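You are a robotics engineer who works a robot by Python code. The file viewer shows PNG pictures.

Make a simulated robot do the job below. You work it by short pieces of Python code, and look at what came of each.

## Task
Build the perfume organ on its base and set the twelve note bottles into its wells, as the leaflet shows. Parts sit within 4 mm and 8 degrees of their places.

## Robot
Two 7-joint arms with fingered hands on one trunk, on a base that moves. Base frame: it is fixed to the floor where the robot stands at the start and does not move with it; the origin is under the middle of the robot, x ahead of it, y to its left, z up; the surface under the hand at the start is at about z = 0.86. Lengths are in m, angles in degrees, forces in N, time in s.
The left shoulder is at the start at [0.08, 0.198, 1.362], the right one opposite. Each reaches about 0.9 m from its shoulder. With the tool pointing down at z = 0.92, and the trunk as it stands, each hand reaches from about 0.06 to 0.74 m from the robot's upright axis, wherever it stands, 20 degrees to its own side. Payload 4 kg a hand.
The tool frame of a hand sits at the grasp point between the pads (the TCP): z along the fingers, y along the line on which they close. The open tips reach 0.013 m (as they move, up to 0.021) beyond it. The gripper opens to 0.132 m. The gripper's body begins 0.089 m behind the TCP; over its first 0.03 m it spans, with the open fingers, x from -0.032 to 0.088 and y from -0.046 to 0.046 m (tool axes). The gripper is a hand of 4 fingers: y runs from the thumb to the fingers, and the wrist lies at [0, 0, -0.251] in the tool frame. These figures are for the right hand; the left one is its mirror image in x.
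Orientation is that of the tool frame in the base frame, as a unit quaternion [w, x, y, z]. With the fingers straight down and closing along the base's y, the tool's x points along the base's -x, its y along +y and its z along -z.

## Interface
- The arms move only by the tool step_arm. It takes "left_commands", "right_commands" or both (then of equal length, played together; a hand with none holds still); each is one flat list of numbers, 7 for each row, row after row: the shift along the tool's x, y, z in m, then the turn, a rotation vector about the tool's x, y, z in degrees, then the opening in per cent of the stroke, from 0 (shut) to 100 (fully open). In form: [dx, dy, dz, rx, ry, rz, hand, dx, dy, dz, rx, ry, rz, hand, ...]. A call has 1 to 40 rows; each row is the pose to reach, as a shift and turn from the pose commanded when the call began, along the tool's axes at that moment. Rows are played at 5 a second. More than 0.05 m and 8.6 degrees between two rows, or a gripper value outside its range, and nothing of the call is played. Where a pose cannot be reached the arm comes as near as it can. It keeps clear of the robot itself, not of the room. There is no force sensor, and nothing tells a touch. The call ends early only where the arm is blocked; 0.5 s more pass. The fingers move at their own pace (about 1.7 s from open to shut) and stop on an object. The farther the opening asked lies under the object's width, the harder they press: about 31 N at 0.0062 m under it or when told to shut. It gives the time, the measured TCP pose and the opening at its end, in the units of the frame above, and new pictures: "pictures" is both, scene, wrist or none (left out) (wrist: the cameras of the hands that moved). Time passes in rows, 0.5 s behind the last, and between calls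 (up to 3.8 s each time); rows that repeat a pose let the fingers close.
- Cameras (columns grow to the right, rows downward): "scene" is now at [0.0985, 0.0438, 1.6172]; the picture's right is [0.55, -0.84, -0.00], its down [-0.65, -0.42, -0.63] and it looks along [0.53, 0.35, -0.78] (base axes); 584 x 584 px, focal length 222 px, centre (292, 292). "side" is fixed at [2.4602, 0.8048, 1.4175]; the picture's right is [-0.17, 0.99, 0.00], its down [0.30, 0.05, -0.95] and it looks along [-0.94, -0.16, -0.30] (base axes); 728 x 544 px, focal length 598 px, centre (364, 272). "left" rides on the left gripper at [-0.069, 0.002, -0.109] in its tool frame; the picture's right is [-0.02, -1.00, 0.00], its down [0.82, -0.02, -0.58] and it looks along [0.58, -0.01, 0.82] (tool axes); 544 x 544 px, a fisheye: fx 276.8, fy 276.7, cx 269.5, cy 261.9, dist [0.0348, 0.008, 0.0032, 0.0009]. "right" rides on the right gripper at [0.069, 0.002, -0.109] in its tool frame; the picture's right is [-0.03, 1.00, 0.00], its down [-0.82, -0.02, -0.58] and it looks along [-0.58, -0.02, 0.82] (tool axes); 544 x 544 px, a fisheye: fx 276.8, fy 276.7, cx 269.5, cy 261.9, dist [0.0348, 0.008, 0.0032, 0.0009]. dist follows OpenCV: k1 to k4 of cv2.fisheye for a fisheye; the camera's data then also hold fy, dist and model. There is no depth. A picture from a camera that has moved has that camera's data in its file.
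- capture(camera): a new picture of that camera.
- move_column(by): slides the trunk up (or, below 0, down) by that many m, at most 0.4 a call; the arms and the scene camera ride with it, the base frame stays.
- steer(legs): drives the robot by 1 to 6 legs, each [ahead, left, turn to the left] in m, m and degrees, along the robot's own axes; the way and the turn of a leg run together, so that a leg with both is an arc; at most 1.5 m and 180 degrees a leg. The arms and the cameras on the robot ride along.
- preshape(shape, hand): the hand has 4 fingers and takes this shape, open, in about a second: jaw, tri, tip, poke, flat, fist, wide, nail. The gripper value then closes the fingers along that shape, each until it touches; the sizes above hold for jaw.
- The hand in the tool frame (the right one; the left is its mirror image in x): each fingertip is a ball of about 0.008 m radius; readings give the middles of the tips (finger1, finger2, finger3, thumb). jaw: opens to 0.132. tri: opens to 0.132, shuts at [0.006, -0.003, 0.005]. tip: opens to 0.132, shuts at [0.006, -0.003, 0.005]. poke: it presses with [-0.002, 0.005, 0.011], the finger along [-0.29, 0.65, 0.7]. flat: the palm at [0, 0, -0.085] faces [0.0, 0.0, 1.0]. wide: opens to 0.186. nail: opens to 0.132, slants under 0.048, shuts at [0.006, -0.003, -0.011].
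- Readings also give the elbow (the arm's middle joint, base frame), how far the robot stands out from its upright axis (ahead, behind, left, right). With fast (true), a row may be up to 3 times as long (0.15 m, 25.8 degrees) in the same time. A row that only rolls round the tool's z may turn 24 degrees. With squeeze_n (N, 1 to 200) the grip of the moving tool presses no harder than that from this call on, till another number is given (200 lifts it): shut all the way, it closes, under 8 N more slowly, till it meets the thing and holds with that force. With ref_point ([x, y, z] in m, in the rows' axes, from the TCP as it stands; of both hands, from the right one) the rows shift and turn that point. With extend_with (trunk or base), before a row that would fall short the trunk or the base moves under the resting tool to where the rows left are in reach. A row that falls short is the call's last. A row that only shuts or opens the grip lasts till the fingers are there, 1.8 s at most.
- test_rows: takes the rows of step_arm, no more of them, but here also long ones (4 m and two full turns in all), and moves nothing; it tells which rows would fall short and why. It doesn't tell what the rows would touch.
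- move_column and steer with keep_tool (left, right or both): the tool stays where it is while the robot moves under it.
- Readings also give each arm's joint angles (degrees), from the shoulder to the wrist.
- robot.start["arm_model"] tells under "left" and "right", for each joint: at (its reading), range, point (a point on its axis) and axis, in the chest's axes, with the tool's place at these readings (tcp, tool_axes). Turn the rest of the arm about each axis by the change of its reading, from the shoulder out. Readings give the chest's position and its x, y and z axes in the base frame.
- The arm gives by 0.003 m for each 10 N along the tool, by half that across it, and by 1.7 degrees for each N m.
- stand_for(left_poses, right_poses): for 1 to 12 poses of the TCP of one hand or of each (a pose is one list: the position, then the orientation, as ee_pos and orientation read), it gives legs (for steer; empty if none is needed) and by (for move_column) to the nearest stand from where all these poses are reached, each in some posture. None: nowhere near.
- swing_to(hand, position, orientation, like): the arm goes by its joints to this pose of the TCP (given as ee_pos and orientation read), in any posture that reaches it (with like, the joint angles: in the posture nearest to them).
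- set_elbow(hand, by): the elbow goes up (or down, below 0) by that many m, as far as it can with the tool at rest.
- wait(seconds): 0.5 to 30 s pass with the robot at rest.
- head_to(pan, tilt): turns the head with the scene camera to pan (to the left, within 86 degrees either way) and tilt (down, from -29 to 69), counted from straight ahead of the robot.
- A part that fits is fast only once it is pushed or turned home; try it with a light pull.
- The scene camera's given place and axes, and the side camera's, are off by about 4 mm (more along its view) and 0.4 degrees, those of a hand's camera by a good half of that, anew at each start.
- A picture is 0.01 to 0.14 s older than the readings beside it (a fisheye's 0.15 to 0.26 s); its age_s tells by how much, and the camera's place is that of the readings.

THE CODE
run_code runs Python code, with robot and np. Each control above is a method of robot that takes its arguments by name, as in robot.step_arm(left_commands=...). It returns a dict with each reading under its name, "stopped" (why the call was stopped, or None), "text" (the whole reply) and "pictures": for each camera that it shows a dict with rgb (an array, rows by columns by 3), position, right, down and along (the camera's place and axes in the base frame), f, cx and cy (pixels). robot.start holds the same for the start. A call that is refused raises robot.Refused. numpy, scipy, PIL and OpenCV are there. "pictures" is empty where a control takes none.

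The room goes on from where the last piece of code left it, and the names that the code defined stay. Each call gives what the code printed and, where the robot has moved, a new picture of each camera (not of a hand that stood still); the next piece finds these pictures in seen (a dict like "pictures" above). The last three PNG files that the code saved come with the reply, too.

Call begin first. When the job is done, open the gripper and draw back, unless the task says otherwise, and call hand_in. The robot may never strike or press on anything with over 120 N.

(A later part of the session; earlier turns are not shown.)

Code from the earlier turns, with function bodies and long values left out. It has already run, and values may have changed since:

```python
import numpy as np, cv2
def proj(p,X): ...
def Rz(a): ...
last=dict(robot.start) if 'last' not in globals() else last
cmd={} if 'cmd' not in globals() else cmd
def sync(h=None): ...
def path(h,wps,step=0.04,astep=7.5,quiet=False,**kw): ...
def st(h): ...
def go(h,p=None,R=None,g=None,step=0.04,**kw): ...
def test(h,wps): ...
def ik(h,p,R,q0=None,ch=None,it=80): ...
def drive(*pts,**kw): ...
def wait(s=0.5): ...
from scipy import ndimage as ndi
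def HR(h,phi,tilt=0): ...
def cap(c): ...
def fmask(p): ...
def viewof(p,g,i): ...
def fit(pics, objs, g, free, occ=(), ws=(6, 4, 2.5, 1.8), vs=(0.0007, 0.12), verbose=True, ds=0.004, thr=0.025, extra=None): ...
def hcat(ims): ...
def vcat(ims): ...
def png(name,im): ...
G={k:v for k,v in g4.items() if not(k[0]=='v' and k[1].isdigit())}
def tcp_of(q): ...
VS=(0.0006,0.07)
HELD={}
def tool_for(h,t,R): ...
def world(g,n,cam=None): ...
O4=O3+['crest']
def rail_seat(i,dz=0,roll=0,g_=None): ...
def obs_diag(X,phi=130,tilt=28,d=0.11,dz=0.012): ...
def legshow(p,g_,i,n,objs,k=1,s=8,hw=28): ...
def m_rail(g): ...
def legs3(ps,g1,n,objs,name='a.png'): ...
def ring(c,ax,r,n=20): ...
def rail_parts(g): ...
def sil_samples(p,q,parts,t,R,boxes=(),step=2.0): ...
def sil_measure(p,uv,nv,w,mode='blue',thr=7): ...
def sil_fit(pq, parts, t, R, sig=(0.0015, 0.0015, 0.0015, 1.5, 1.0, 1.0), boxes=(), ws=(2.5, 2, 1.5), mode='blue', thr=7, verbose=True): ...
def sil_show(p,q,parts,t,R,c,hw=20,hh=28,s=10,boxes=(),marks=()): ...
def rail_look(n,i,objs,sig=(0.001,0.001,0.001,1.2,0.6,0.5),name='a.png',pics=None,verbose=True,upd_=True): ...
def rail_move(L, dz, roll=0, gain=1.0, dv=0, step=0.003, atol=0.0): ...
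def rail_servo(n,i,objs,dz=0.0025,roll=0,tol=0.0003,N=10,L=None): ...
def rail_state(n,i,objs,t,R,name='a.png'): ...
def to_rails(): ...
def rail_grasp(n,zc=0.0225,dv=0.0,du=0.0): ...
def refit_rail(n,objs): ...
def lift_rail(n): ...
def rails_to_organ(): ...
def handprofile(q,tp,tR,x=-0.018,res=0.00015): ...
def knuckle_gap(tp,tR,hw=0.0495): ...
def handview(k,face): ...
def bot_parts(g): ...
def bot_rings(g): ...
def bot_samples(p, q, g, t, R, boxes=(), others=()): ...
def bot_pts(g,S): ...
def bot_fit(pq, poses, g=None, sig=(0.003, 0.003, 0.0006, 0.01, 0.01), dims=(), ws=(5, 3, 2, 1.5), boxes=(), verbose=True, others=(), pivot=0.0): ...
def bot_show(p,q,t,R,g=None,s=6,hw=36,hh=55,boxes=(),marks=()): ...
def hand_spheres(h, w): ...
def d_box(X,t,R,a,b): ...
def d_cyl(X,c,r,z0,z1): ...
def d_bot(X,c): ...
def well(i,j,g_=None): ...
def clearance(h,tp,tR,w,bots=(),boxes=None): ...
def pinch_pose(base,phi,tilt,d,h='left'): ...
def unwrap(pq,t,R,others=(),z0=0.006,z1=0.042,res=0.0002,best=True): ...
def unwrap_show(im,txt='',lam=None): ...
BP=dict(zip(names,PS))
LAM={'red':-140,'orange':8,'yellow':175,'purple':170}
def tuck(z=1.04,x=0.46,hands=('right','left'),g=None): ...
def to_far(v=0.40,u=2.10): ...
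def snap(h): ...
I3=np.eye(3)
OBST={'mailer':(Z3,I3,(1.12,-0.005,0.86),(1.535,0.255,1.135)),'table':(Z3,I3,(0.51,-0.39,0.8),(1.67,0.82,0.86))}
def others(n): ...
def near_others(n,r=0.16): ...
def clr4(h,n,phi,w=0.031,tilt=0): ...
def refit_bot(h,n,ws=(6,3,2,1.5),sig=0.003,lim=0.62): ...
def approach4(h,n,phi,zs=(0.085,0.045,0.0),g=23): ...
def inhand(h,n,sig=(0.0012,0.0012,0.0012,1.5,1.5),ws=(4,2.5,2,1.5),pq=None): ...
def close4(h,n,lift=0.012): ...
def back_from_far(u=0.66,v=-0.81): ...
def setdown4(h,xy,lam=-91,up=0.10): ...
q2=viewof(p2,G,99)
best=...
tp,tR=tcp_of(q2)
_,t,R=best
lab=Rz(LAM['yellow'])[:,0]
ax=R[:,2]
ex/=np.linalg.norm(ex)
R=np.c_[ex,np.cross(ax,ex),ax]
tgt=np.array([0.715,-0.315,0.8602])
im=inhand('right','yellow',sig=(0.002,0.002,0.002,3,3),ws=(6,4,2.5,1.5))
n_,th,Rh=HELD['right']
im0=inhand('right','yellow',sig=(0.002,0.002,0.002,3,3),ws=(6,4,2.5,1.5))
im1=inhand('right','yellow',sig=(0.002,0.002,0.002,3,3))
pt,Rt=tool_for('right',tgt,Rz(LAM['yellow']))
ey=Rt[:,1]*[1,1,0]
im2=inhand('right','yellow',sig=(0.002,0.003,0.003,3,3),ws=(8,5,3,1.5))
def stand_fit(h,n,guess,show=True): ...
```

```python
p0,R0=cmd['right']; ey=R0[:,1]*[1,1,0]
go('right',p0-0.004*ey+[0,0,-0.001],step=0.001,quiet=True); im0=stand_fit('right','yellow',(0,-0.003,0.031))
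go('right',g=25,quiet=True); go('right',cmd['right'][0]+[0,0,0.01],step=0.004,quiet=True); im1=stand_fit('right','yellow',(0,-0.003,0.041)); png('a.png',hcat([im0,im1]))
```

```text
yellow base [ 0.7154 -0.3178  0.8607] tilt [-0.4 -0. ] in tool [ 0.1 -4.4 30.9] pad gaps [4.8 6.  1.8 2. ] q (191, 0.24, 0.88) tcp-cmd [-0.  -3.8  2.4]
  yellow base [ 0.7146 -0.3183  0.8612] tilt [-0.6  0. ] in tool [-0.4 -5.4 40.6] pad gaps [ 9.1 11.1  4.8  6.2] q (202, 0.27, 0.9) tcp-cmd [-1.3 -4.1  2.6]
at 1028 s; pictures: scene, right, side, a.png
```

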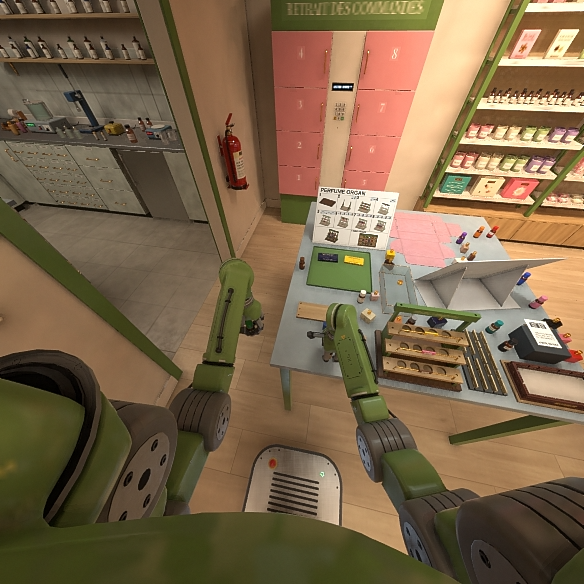

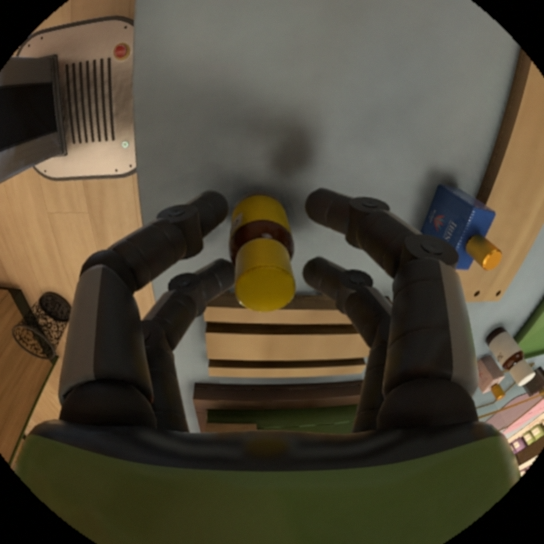

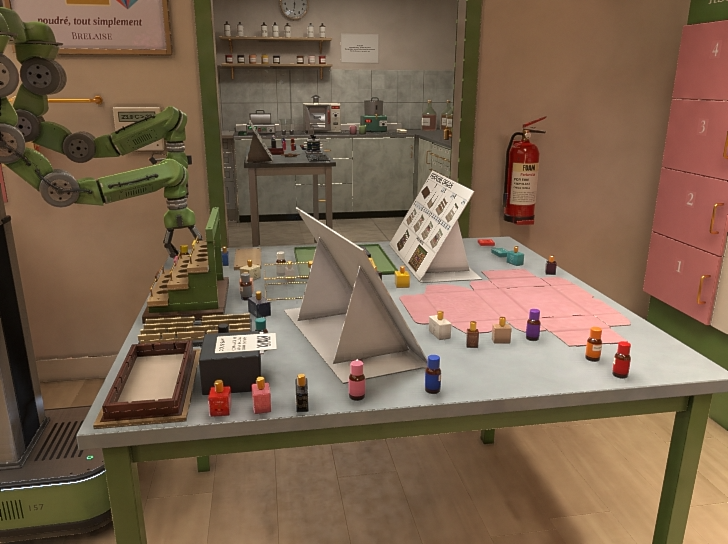

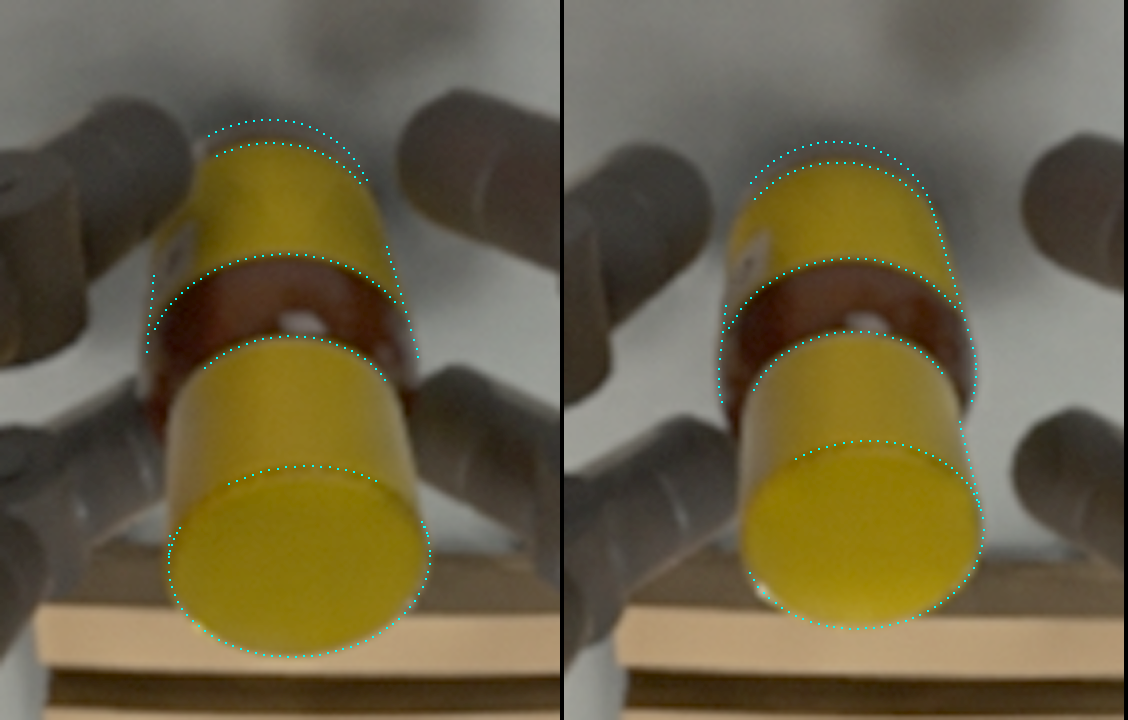

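```python
BP['yellow']=(np.r_[stand_fit.last[0][:2],0.8602],I3); HELD.pop('right',None)
go('right',cmd['right'][0]+[0,0,0.07],step=0.012,quiet=True); go('right',cmd['right'][0]+[0,0,0.05],step=0.03,quiet=True); sync('right'); tuck(hands=('right',))
def release4(h,n,g0=5.0,slide=0.0025):
    p0,R0=cmd[h]; z=0.003; wp=[(p0-[0,0,z],None,None,0.0015)]
    for g in [x for x in (5.0,7.5,10.0,12.5) if x>=g0]:
        z+=slide; wp+=[(p0-[0,0,z],None,g,0.00125)]
    path(h,wp,quiet=True); im=stand_fit(h,n,(0,0,HELD[h][1][2]-z)); return im
def setdown4(h,xy,lam=-91,g0=5.0):
    n=HELD[h][0]; t=np.array([xy[0],xy[1],0.8602]); pt,Rt=tool_for(h,t,Rz(lam))
    BP[n]=(t,I3); LAM[n]=lam; c=list(clearance(h,pt-[0,0,0.013],Rt,0.031,others(n),OBST).items())[:3]; print(n,'clear',c); assert c[0][1]>5
    path(h,[(np.r_[pt[:2],cmd[h][0][2]],Rt,None,0.04),(pt+[0,0,0.008],Rt,None,0.02)],quiet=True)
    p,q=snap(h); inhand(h,n,pq=(p,q)); cmd[h]=tcp_of(q); pt,Rt=tool_for(h,t,Rz(lam)); go(h,pt,Rt,step=0.003,quiet=True)
    return release4(h,n,g0)
png('a.png',setdown4('left',(0.615,-0.31)))
```

```text
green clear [('table', 6.8), ('yellow', 25.5), ('pblue', 76.7)]
  green in tool [-0.9 -0.5 33.1] axis [-0.4 -1.7] world tilt [-0.2 -0.4] q (75, 0.28, 0.97) w 0.0039
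  green base [ 0.6168 -0.3129  0.8623] tilt [0.1 0.6] in tool [-2.9 -1.6 18.9] pad gaps [ 0.5  5.1  2.7 -2. ] q (166, 0.18, 0.92) tcp-cmd [ 2.5 -1.   0.9]
at 1040 s; pictures: scene, right, left, side, a.png
```

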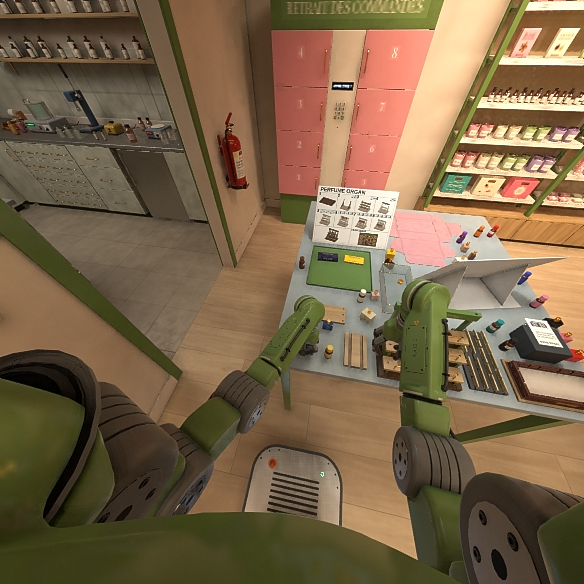

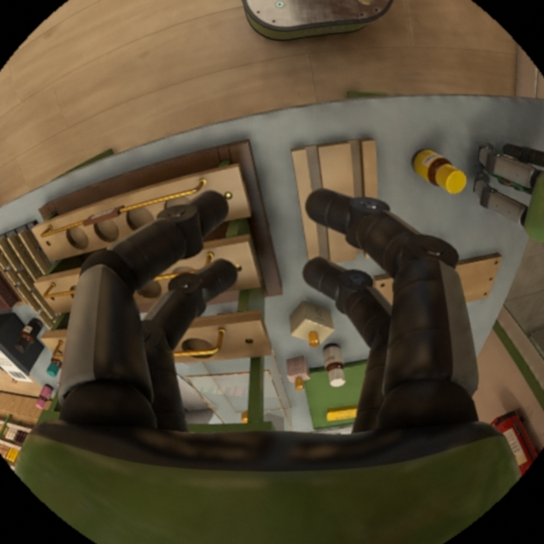

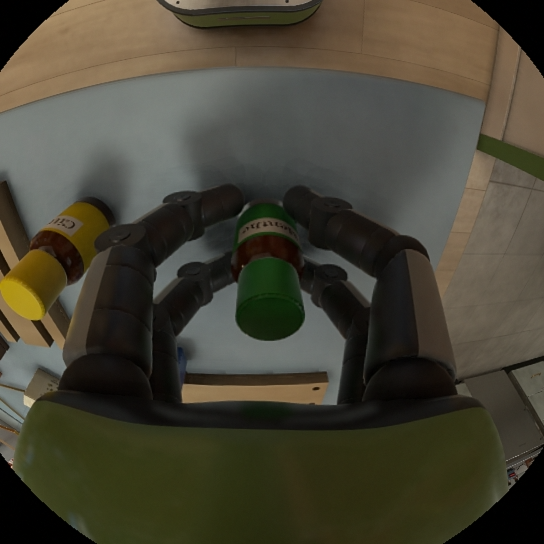

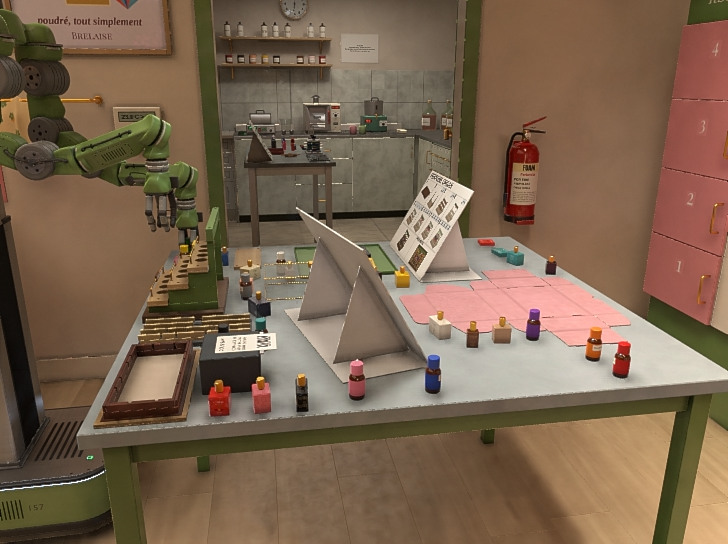

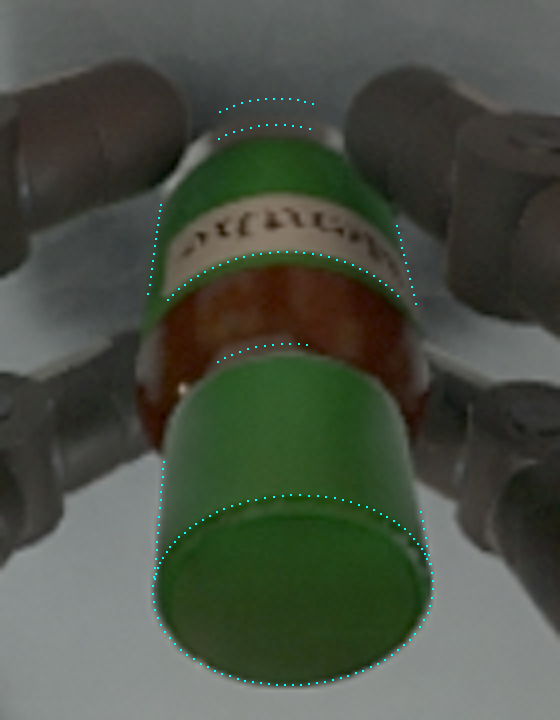

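```python
def leave4(h,n):
    go(h,g=25,quiet=True); go(h,cmd[h][0]+[0,0,0.014],step=0.005,quiet=True); z=cmd[h][0][2]-0.8602
    im=stand_fit(h,n,(0,0,z)); t,R,tp,tR=stand_fit.last; e=tR.T@(t-tp)
    if abs(t[2]-0.8602)>0.003 or np.degrees(np.abs(R[:2,2])).max()>2.5 or abs(e[1])>0.007 or bot_fit.q[2]<0.6 and False: png('a.png',im); raise RuntimeError('not free')
    BP[n]=(np.r_[t[:2],0.8602],I3); HELD.pop(h,None)
    path(h,[(cmd[h][0]+[0,0,0.055],None,None,0.012),(cmd[h][0]+[0,0,0.11],None,None,0.03)],quiet=True); return im
png('a.png',leave4('left','green'))
tuck(); drive((0.66,-0.86,90),(1.03,-0.85,90))
print(BP['yellow'][0],BP['green'][0])
```

```text
green base [ 0.6165 -0.3108  0.8627] tilt [-0.1 -0.6] in tool [-2.2 -1.1 31.8] pad gaps [ 8.7 11.4  8.1  4.6] q (227, 0.45, 0.79) tcp-cmd [2.2 0.4 0.2]
robot [ 0.654 -0.86  90.3  ] out [0.513, 0.275, 0.277, 0.289]
robot [ 1.021 -0.85  90.2  ] out [0.519, 0.275, 0.279, 0.287]
[ 0.7146 -0.3183  0.8602] [ 0.6165 -0.3108  0.8602]
at 1051 s; pictures: scene, right, left, side, a.png
```

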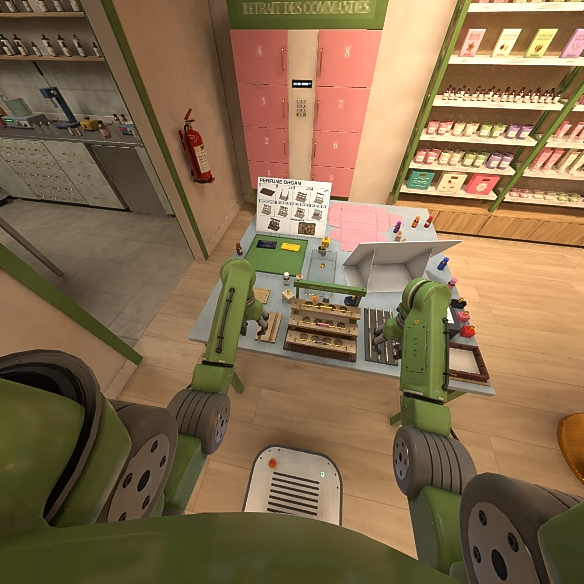

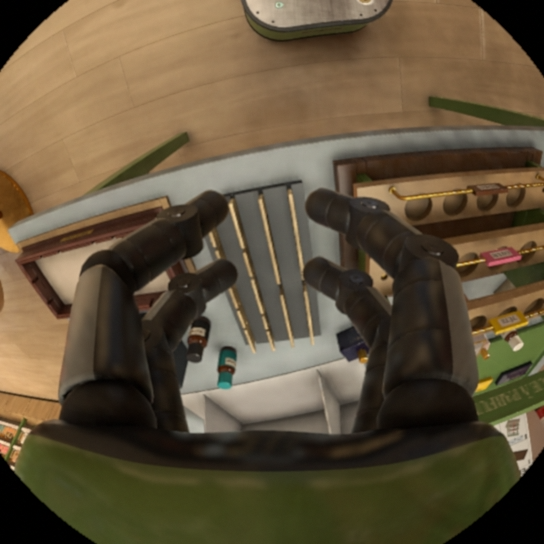

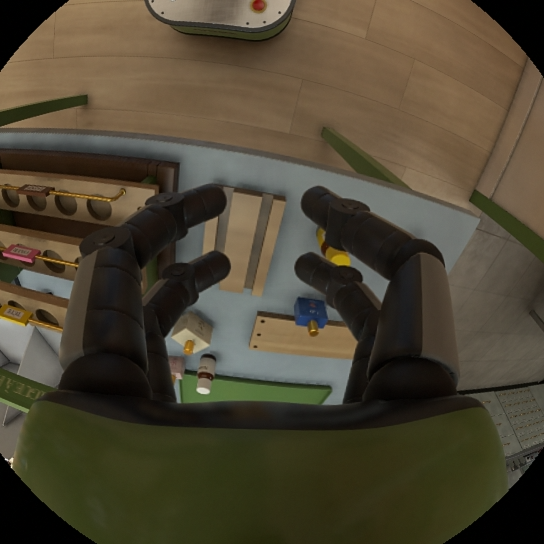

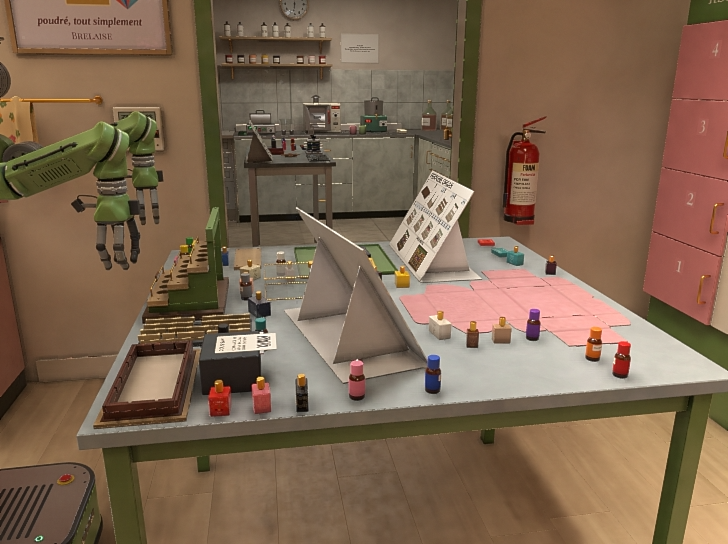

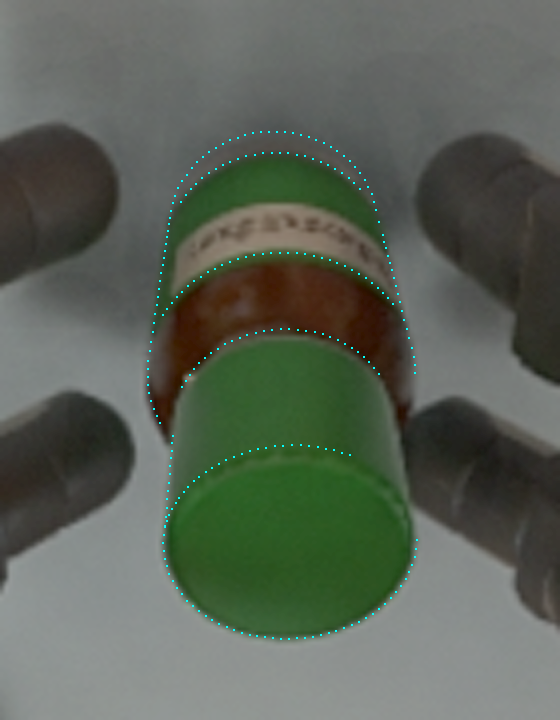

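```python
n='yellow'; PQ=[]
for phi,tilt,dz,back in ((60,22,0.05,0.03),(106,30,0.045,0.035),(150,22,0.05,0.03),(106,18,0.05,0.0)):
    pt,Rt=pinch_pose(BP[n][0],phi,tilt,0.008); pt=pt+[0,0,dz]-back*Rz(phi)[:,0]
    go('left',pt,Rt,g=45,quiet=True); PQ.append(snap('left')); print(last['left_joint angles'])
gg,PS=bot_fit(PQ,[BP['yellow'],BP['green']],dims=('Br','Bcr','Bch','Bt','Bb0','Bb1'),sig=(0.003,0.003,0.0005,0.01,0.01)); print([p[0] for p in PS])
png('a.png',hcat([bot_show(p,q,*PS[0],gg,s=5,hw=32,hh=60) for p,q in PQ]))
png('b.png',vcat([unwrap_show(unwrap(PQ,*PS[k])[0],m,-91) for k,m in enumerate(('yellow','green'))]))
```

```text
[28.2, -17.9, 51.7, 73.4, 57.8, -116.6, -106.0]
[11.2, -35.0, 49.7, 90.0, 23.7, -88.7, -60.0]
[-2.8, -19.8, 57.9, 66.7, 18.3, -114.8, 6.8]
[12.2, -20.7, 55.3, 72.7, 33.6, -108.4, -52.2]
 bot n/med/inl (1121, 0.44, 0.74) [[2.1, 2.3, 0.9, -0.0, 0.0], [1.6, 2.1, 0.1, 0.0, -0.0]] sd [0.06 0.11 0.21 0.01 0.01] {'Br': np.float64(14.9), 'Bcr': np.float64(11.4), 'Bch': np.float64(48.0), 'Bt': np.float64(67.6), 'Bb0': np.float64(8.1), 'Bb1': np.float64(38.3)}
[array([ 0.7167, -0.316 ,  0.8611]), array([ 0.618 , -0.3087,  0.8603])]
at 1061 s; pictures: scene, left, side, a.png, b.png
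```

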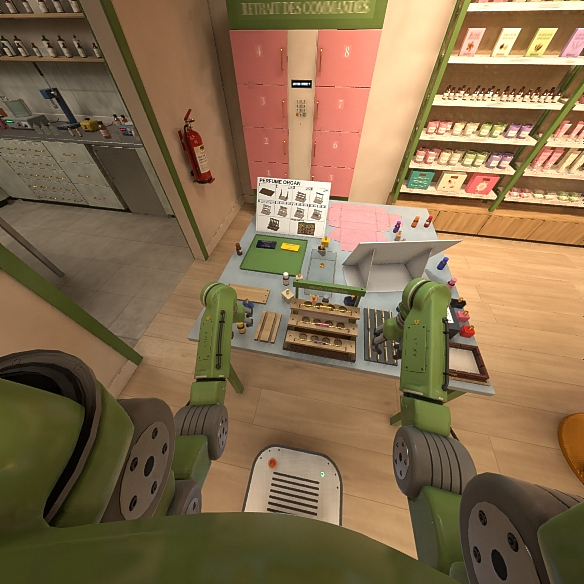

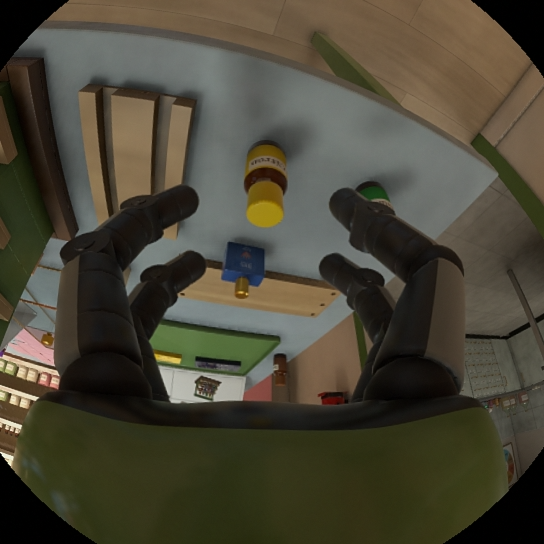

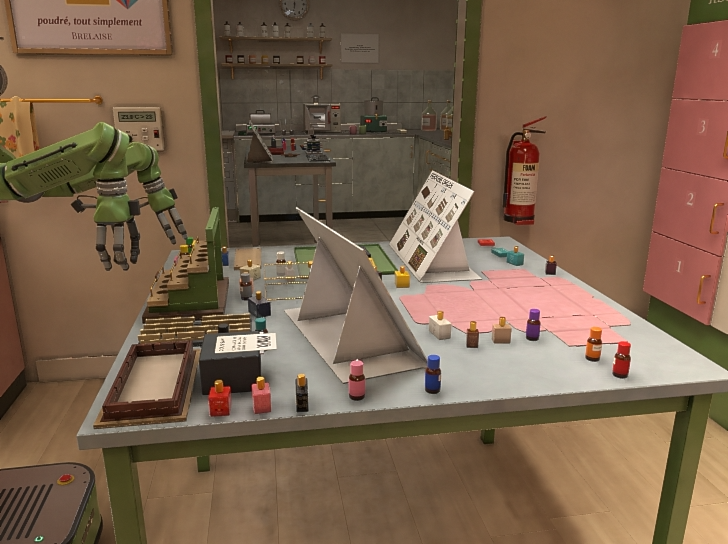

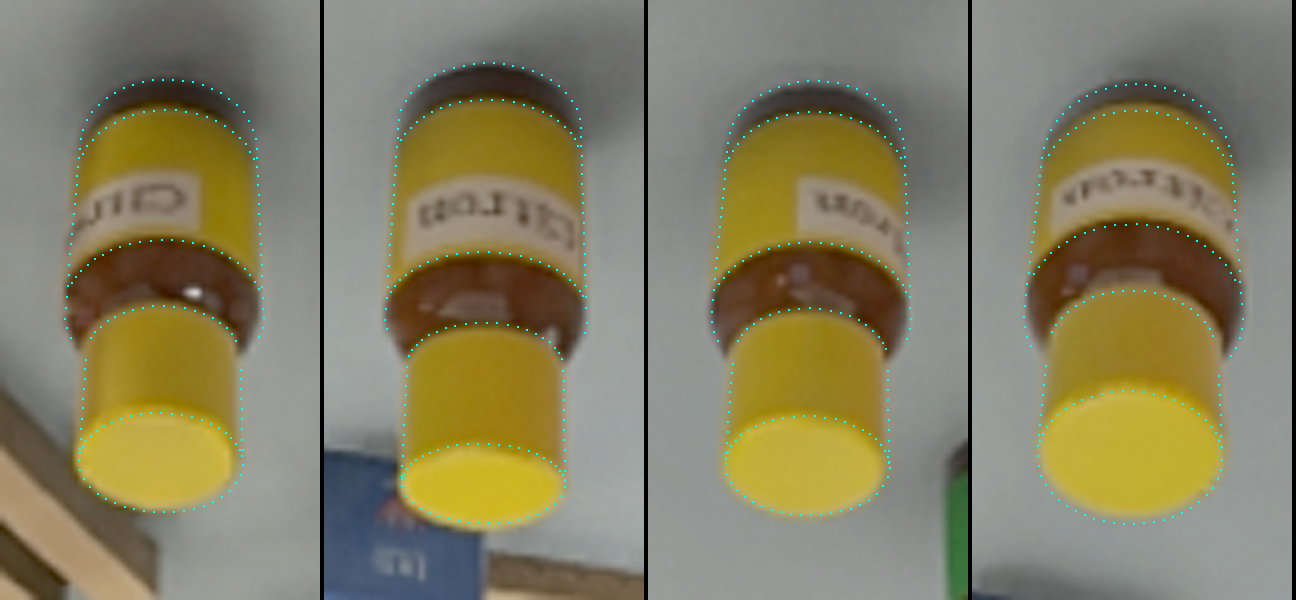

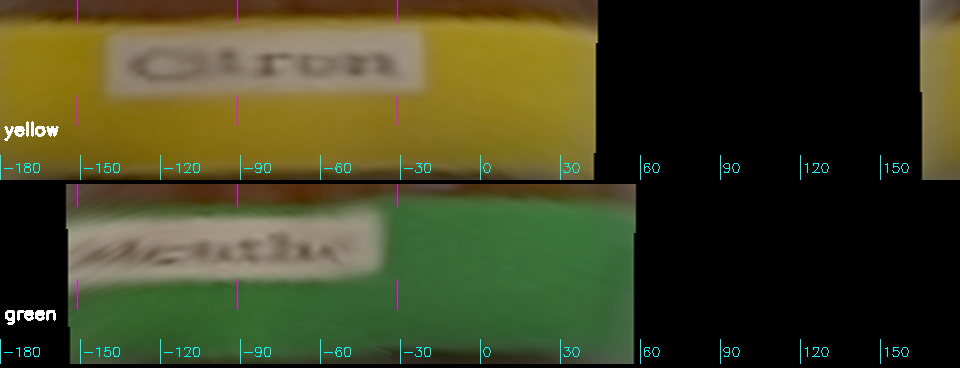

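```python
G.update(Br=0.0148,Bcr=0.0114,Bch=0.0487,Bt=0.0684,Bb0=0.0087,Bb1=0.0389,Blw=119)
for k,m in enumerate(('yellow','green')): BP[m]=(np.r_[PS[k][0][:2],0.8602],I3)
def label_dir(pq,t,R,others=(),guess=None,span=45):
    im,ok=unwrap(pq,t,R,others); row=lambda z:int((0.042-z)/0.0002)
    up=np.sort(np.linalg.norm(im[row(0.0352):row(0.0258)]-im[row(0.021):row(0.014)].mean(0),axis=2),axis=0); s=np.median(up,axis=0); vis=ok[row(0.035)]&ok[row(0.016)]
    vis=ndi.binary_erosion(np.r_[vis,vis,vis],iterations=18)[len(s):-len(s)]
    gr=np.gradient(ndi.gaussian_filter1d(s,2.5,mode='wrap'))*vis; a=np.arange(-180,180,0.75); k=int(round(G['Blw']/2/0.75))
    sc=np.roll(gr,k)-np.roll(gr,-k)
    if guess is not None: sc=np.where(np.abs((a-guess+180)%360-180)<span,sc,-9)
    i=sc.argmax(); est=[]
    for j,sgn in((i-k,1),(i+k,-1)):
        idx=np.arange(j-10,j+11)%len(a); w=np.maximum(sgn*gr[idx],0)**3
        if vis[j%len(a)] and w.sum()>0: est.append((a[i]+0.75*(np.arange(-10,11)*w).sum()/w.sum(),np.abs(gr[idx]).max()))
    lam=sum(e*w for e,w in est)/sum(w for e,w in est) if est else a[i]
    print('  label',round(lam,1),[(round(e,1),round(w,1)) for e,w in est]); return lam,unwrap_show(im,'',lam)
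LAM['yellow'],_=label_dir(PQ,*BP['yellow']); LAM['green'],_=label_dir(PQ,*BP['green'])
PSI,TILT,DEP=17,18,0.008
def pinch_R(n): return LAM[n]+180+PSI
def approach_pinch(n,g=24):
    pt,Rt=pinch_pose(BP[n][0],pinch_R(n),TILT,DEP); c=list(clearance('left',pt,Rt,0.032,others(n),OBST).items())[:3]; print(' clear',c); assert c[0][1]>4
    go('left',pt+[0,0,0.05],Rt,g=g,quiet=True); PQ=[]
    for dz in (0.022,0.0):
        p,q,t=refit_bot('left',n); PQ.append((p,q)); cmd['left']=tcp_of(q)
        if dz==0.022: LAM[n],_=label_dir([(p,q)],t,I3,guess=LAM[n])
        pt,Rt=pinch_pose(BP[n][0],pinch_R(n),TILT,DEP); go('left',pt+[0,0,dz],Rt,step=0.01 if dz else 0.006,quiet=True)
    for k in range(3):
        p,q,t=refit_bot('left',n); tp,tR=tcp_of(q); e=tR.T@(np.r_[t[:2],0.8602]+[0,0,G['Bt']-DEP]-tp)-[0.018,0,0.005]; print('  cap - pinch (tool) mm',(e*1000).round(1))
        if np.abs(e).max()<0.0013 or k==2: break
        go('left',cmd['left'][0]+0.7*tR@e,step=0.002,quiet=True)
    lam,im=label_dir([(p,q)],t,I3,guess=LAM[n]); LAM[n]=lam
    return vcat([bot_show(p,q,t,I3,s=4,hw=110,hh=80),im])
png('a.png',approach_pinch('yellow'))
```

```text
label -80.9 [(np.float64(-80.3), np.float64(6.5)), (np.float64(-81.5), np.float64(7.3))]
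  label -96.5 [(np.float64(-96.5), np.float64(11.3))]
 clear [('rack', 20.3), ('table', 41.5), ('green', 56.4)]
  yellow moved [-0.9 -1.1 -0.5] q (199, 0.24, 0.92) tcp-cmd [ 2.2  1.3 -0.7] base in tool [-16.7  -3.5 109.6]
  label -80.5 [(np.float64(-80.5), np.float64(6.1))]
  yellow moved [ 0.6 -0.7 -0.7] q (230, 0.24, 0.93) tcp-cmd [ 0.3  0.5 -2.3] base in tool [-7.9 -0.2 81.5]
  yellow moved [0.  1.6 0.5] q (250, 0.23, 0.9) tcp-cmd [0.2 0.1 1.8] base in tool [ 0.1  0.1 64.1]
  cap - pinch (tool) mm [0.7 0.6 2.2]
  yellow moved [-0.7 -0.9  0.3] q (253, 0.22, 0.92) tcp-cmd [-1.4 -1.1  1.8] base in tool [-0.6  0.6 62.8]
  cap - pinch (tool) mm [0.1 1.1 0.7]
  label -81.1 [(np.float64(-81.1), np.float64(4.7))]
at 1067 s; pictures: scene, left, side, a.png
```

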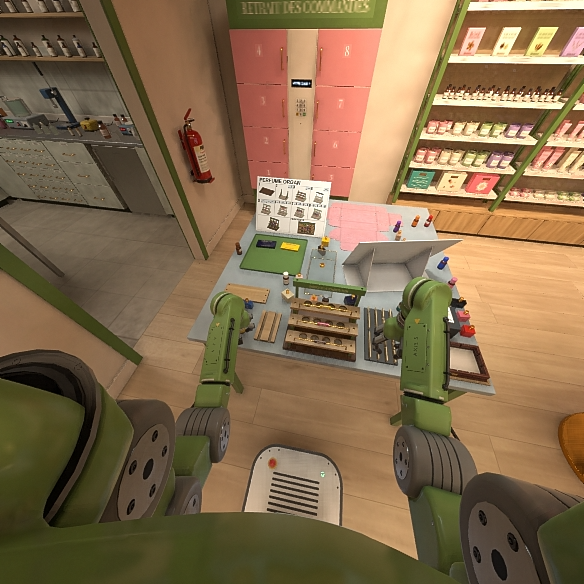

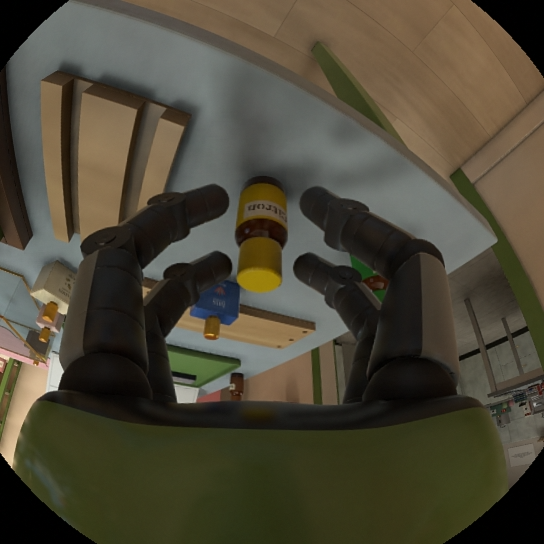

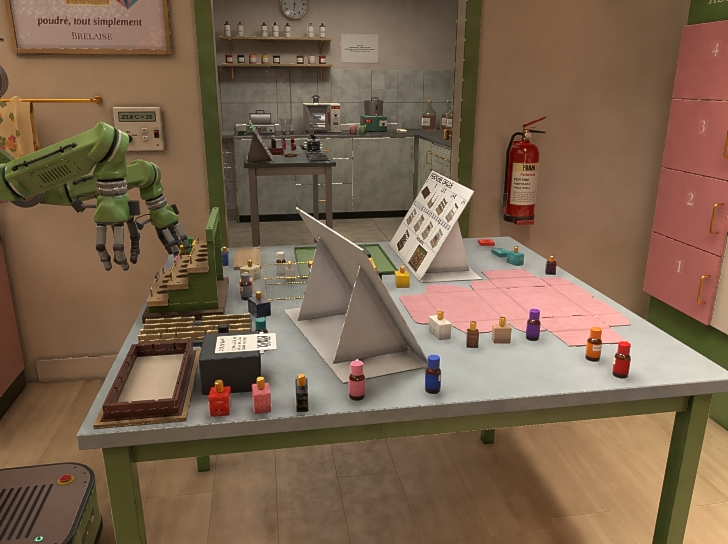

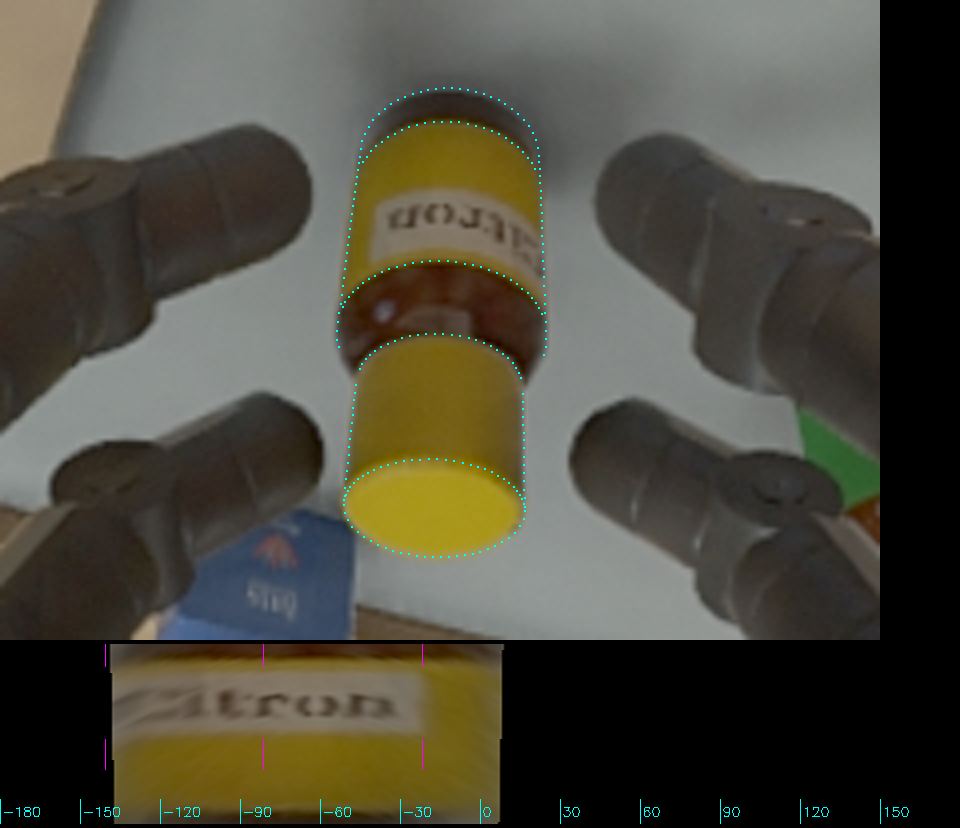

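```python
def pinch(n,g=12.5,trim=True):
    p,q,t=refit_bot.last; tp,tR=tcp_of(q); t=np.r_[t[:2],0.8602]; e=tR.T@(t+[0,0,G['Bt']-DEP]-tp)-[0.018,0,0.005]
    if trim and abs(e[1])>0.0007: go('left',cmd['left'][0]+0.8*e[1]*tR[:,1],step=0.002,quiet=True); tp=tp+0.8*e[1]*tR[:,1]
    go('left',g=g,squeeze_n=20,quiet=True); HELD['left']=(n,tR.T@(t-tp),tR.T@Rz(LAM[n]))
    go('left',cmd['left'][0]+[0,0,0.012],step=0.004,quiet=True)
    th0=HELD['left'][1].copy(); im=inhand('left',n); print('  tips',(np.array(last['left_fingertips'])*1000).round(0).tolist())
    if np.linalg.norm(HELD['left'][1]-th0)>0.005 or bot_fit.q[2]<0.6: png('a.png',im); raise RuntimeError('pinch off')
    return im
im1=pinch('yellow'); wait(10); im2=inhand('left','yellow'); png('a.png',hcat([im1,im2]))
```

```text
yellow in tool [-0.5 -0.6 64. ] axis [17.5  0.2] world tilt [-0.  -0.5] q (156, 0.22, 0.96) w 0.0158
  tips [[-18.0, 16.0, 4.0], [18.0, 17.0, 5.0], [18.0, -17.0, 5.0], [-18.0, -16.0, 6.0]]
  yellow in tool [-0.5 -0.1 63.8] axis [17.5 -0.2] world tilt [-0.4 -0.6] q (153, 0.21, 0.94) w 0.015
at 1081 s; pictures: scene, left, side, a.png
```

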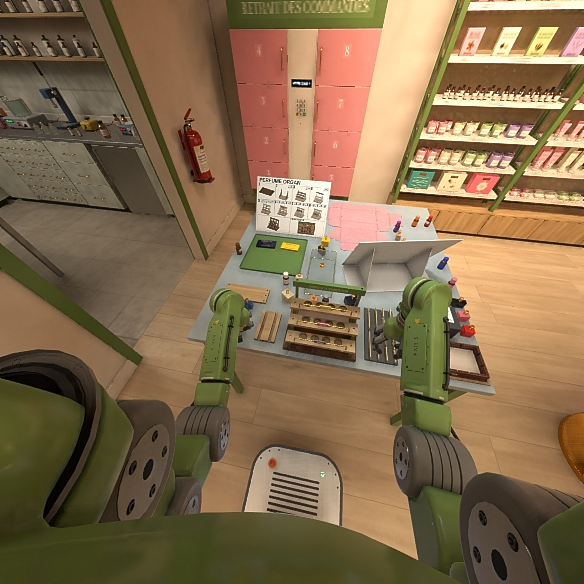

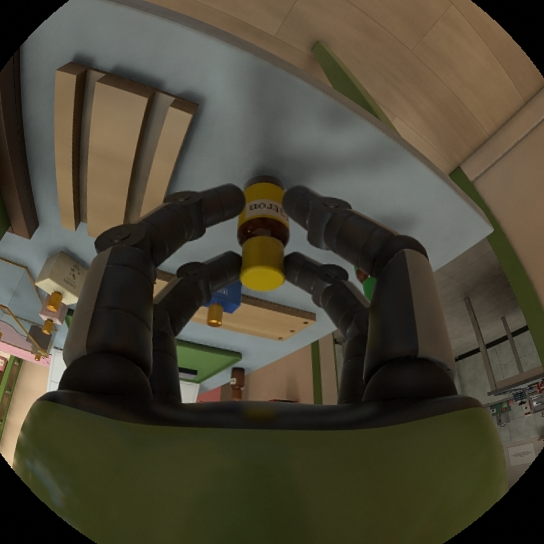

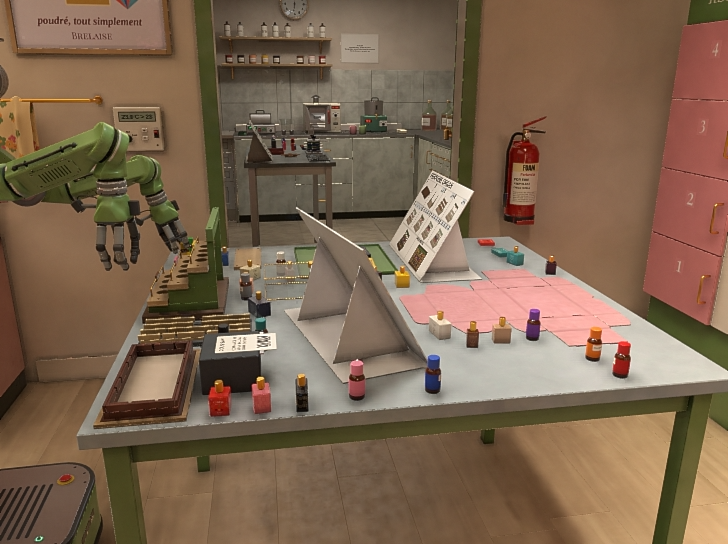

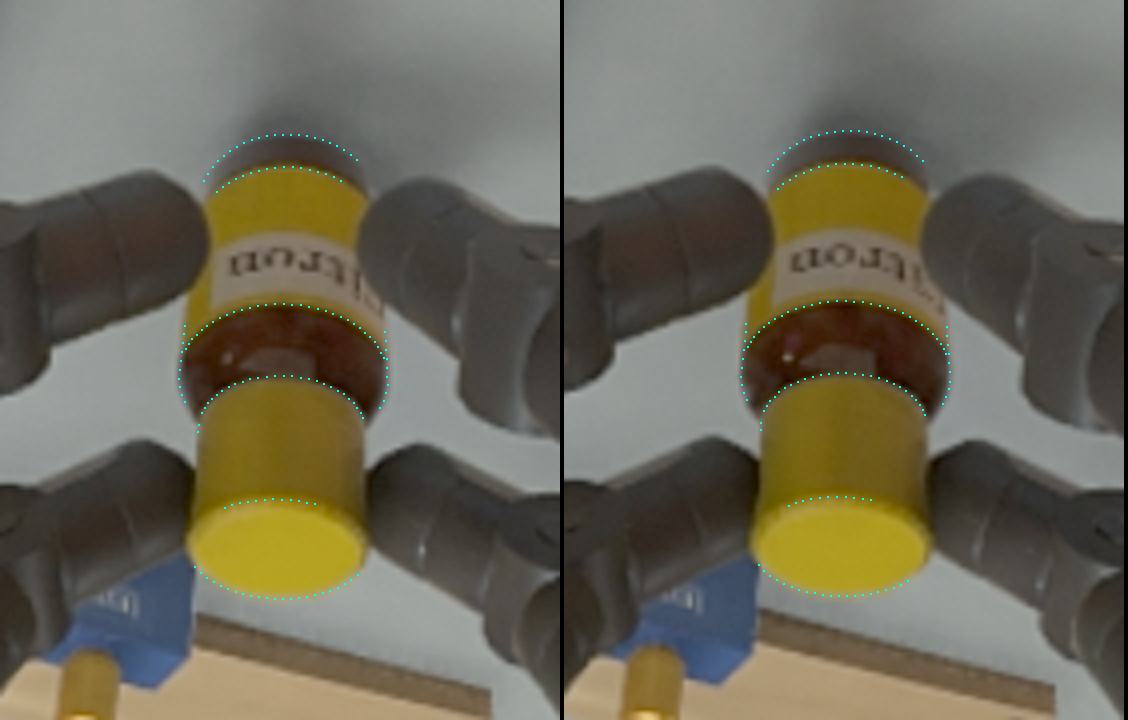

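```python
PLACED={}
LAMF=-90.8
def placed_bots(): return {m:BP[m][0] for m in BP if m!=HELD.get('left',('',))[0]}
def path_clear(h,pt,Rt,w,dzs=(0,0.01,0.02,0.03,0.045)):
    c={}
    for dz in dzs:
        for k,v in clearance(h,pt+[0,0,dz],Rt,w,placed_bots(),OBST).items(): c[k]=min(c.get(k,99),v)
    return sorted(c.items(),key=lambda kv:kv[1])[:4]
W=well(3,0); pt,Rt=tool_for('left',W,Rz(LAMF)); print(W,pt,path_clear('left',pt,Rt,0.018),path_clear('left',pt,Rt,0.028))
po,Ro=np.array([1.165,-0.315,1.03]),HR('right',160,25); print(list(clearance('right',po,Ro,0.06,{},OBST).items())[:3],ik('right',po,Ro))
print(ik('left',pt+[0,0,0.05],Rt),ik('left',pt,Rt))
def to_well(i,j,hover=0.047):
    pt,Rt=tool_for('left',well(i,j),Rz(LAMF)); p0=cmd['left'][0]; zc=pt[2]+hover
    zt=max(zc,1.035+0.0)
    wp=[(np.r_[p0[:2],p0[2]+0.04],None,None,0.012),(np.r_[p0[0],min(p0[1],-0.34),zt],Rt,None,0.03),(np.r_[pt[0]-0.02,min(pt[1]-0.06,-0.31),zt],Rt,None,0.03),(np.r_[pt[0],pt[1]-0.015,zc],Rt,None,0.02),(np.r_[pt[0],pt[1]-0.002,zc],Rt,None,0.008)]
    return wp
wp=to_well(3,0); r=test('left',wp); r=test('right',[([1.23,-0.35,1.04],HR('right',130,15)),(po,Ro)])
```

```text
[ 0.9742 -0.2269  0.9837] [ 0.98   -0.245   1.0446] [('crest', 4.5), ('rail_yellow', 11.6), ('panel_L', 29.6), ('shelf_3', 33.9)] [('crest', 3.0), ('rail_yellow', 10.7), ('panel_L', 28.3), ('shelf_3', 33.9)]
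[('rail_yellow', 27.2), ('shelf_3', 35.1), ('crest', 46.7)] (array([  6.2111, -16.1839,  75.2775,  47.2912, 161.9046, 122.8067, -22.7784]), np.float64(8.995405116597232e-07))
(array([ -21.5989,    8.8145,   60.7478,   46.5168,   34.0814, -127.2881,  -10.4582]), np.float64(0.0001633890482720985)) (array([ -21.6085,    7.4053,   55.0591,   48.0365,   29.1544, -118.704 ,  -14.4599]), np.float64(4.478283292845872e-05))
every row is in reach
left fingertips at the last pose, as now bent (base frame): [[1.027, 0.099, 1.084], [1.007, 0.127, 1.095], [0.98, 0.107, 1.095], [1.001, 0.08, 1.083]]
every row is in reach
right fingertips at the last pose, as now bent (base frame): [[1.219, 0.079, 1.018], [1.186, 0.078, 1.033], [1.186, 0.127, 1.032], [1.22, 0.128, 1.016]]
at 1081 s; pictures: scene, side
```

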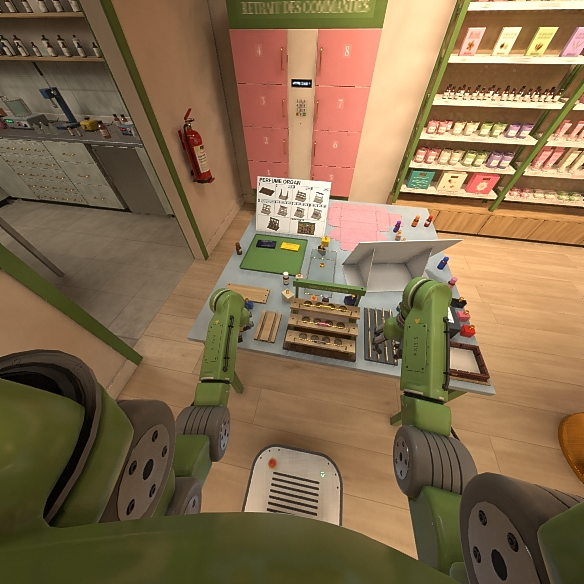

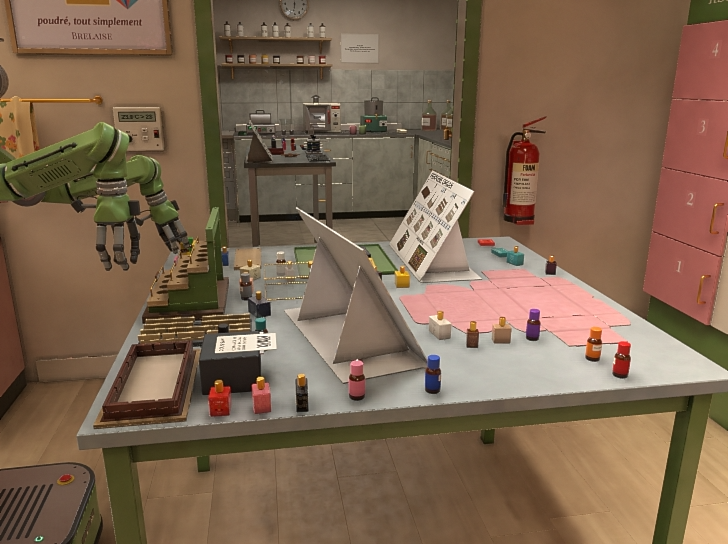

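```python
path('left',wp[:4],quiet=True); path('right',[([1.23,-0.35,1.04],HR('right',130,15)),(po,Ro)],step=0.03,quiet=True)
O5=O4+['rail_pink','rail_brown','rail_yellow']
def bot_mask(p,q,t,R):
    m=fmask(p).copy()
    for P_,_ in bot_parts(G): cv2.fillConvexPoly(m,cv2.convexHull(np.clip(proj(q,P_*[1.12,1.12,1.02]@R.T+t),-999,1999).astype(np.int32)),1)
    return m
def bot_look(i,j,cams=('left',),upd_=True,name='a.png',sig=(0.0007,0.0007,0.0007,1.0,1.0),w=True):
    if w: wait()
    pics=[cap(c) for c in cams]; n,th,Rh=HELD['left']; tp,tR=tcp_of(viewof(pics[0],G,99)); t0,R0=tp+tR@th,tR@Rh; mp=[]
    for p in pics:
        q=viewof(p,G,99); pm=dict(p); pm['mask']=bot_mask(p,q,t0,R0)
        for m in PLACED: pm['mask']=pm['mask']|bot_mask(p,q,*BP[m])
        mp.append(pm)
    g1=fit(mp,O4,G,{},occ=['rail_pink','rail_brown','rail_yellow'],vs=VS,ws=(4,2.5,1.8),verbose=False); qs=[viewof(p,g1,k) for k,p in enumerate(pics)]; tp,tR=tcp_of(qs[0]); nfit=[len(r) for r in fit.r]; med=[round(float(np.median(np.abs(r))),2) for r in fit.r]
    boxes=[b for o in O5 for b in world(G,o)[1]]
    gg,PS=bot_fit(list(zip(pics,qs)),[(tp+tR@th,tR@Rh)],sig=sig,ws=(3,2,1.5),boxes=boxes,verbose=False,pivot=0.06,others=[BP[m] for m in PLACED]); t,R=PS[0]
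    if upd_: HELD['left']=(n,tR.T@(t-tp),tR.T@R)
    W=well(i,j); e=t-W
    print('  base-well',(e*1000).round(1),'tilt',np.degrees(R[:2,2]).round(1),'| tcp-cmd',((tp-cmd['left'][0])*1000).round(1),'| inhand',(tR.T@(t-tp)*1000).round(1),'| fit',nfit,med,bot_fit.q)
    if name: png(name,hcat([bot_show(p,q,t,R,s=5 if k==0 else 8,hw=70 if k==0 else 36,hh=85 if k==0 else 50,boxes=boxes,marks=[ring(W+[0,0,0.009],(0,0,1),G['sWr'],40)]) for k,(p,q) in enumerate(zip(pics,qs))]))
    bot_look.last=dict(t=t,R=R,tp=tp,tR=tR,e=e,W=W,pics=pics,qs=qs); return bot_look.last
L=bot_look(3,0,('left','right'))
```

```text
base-well [ -0.4 -13.7  51.6] tilt [0.4 0. ] | tcp-cmd [0.1 1.2 4.5] | inhand [-0.5 -0.4 63.8] | fit [928, 684] [0.3, 0.33] (230, 0.31, 0.86)
at 1089 s; pictures: scene, right, left, side, a.png
```

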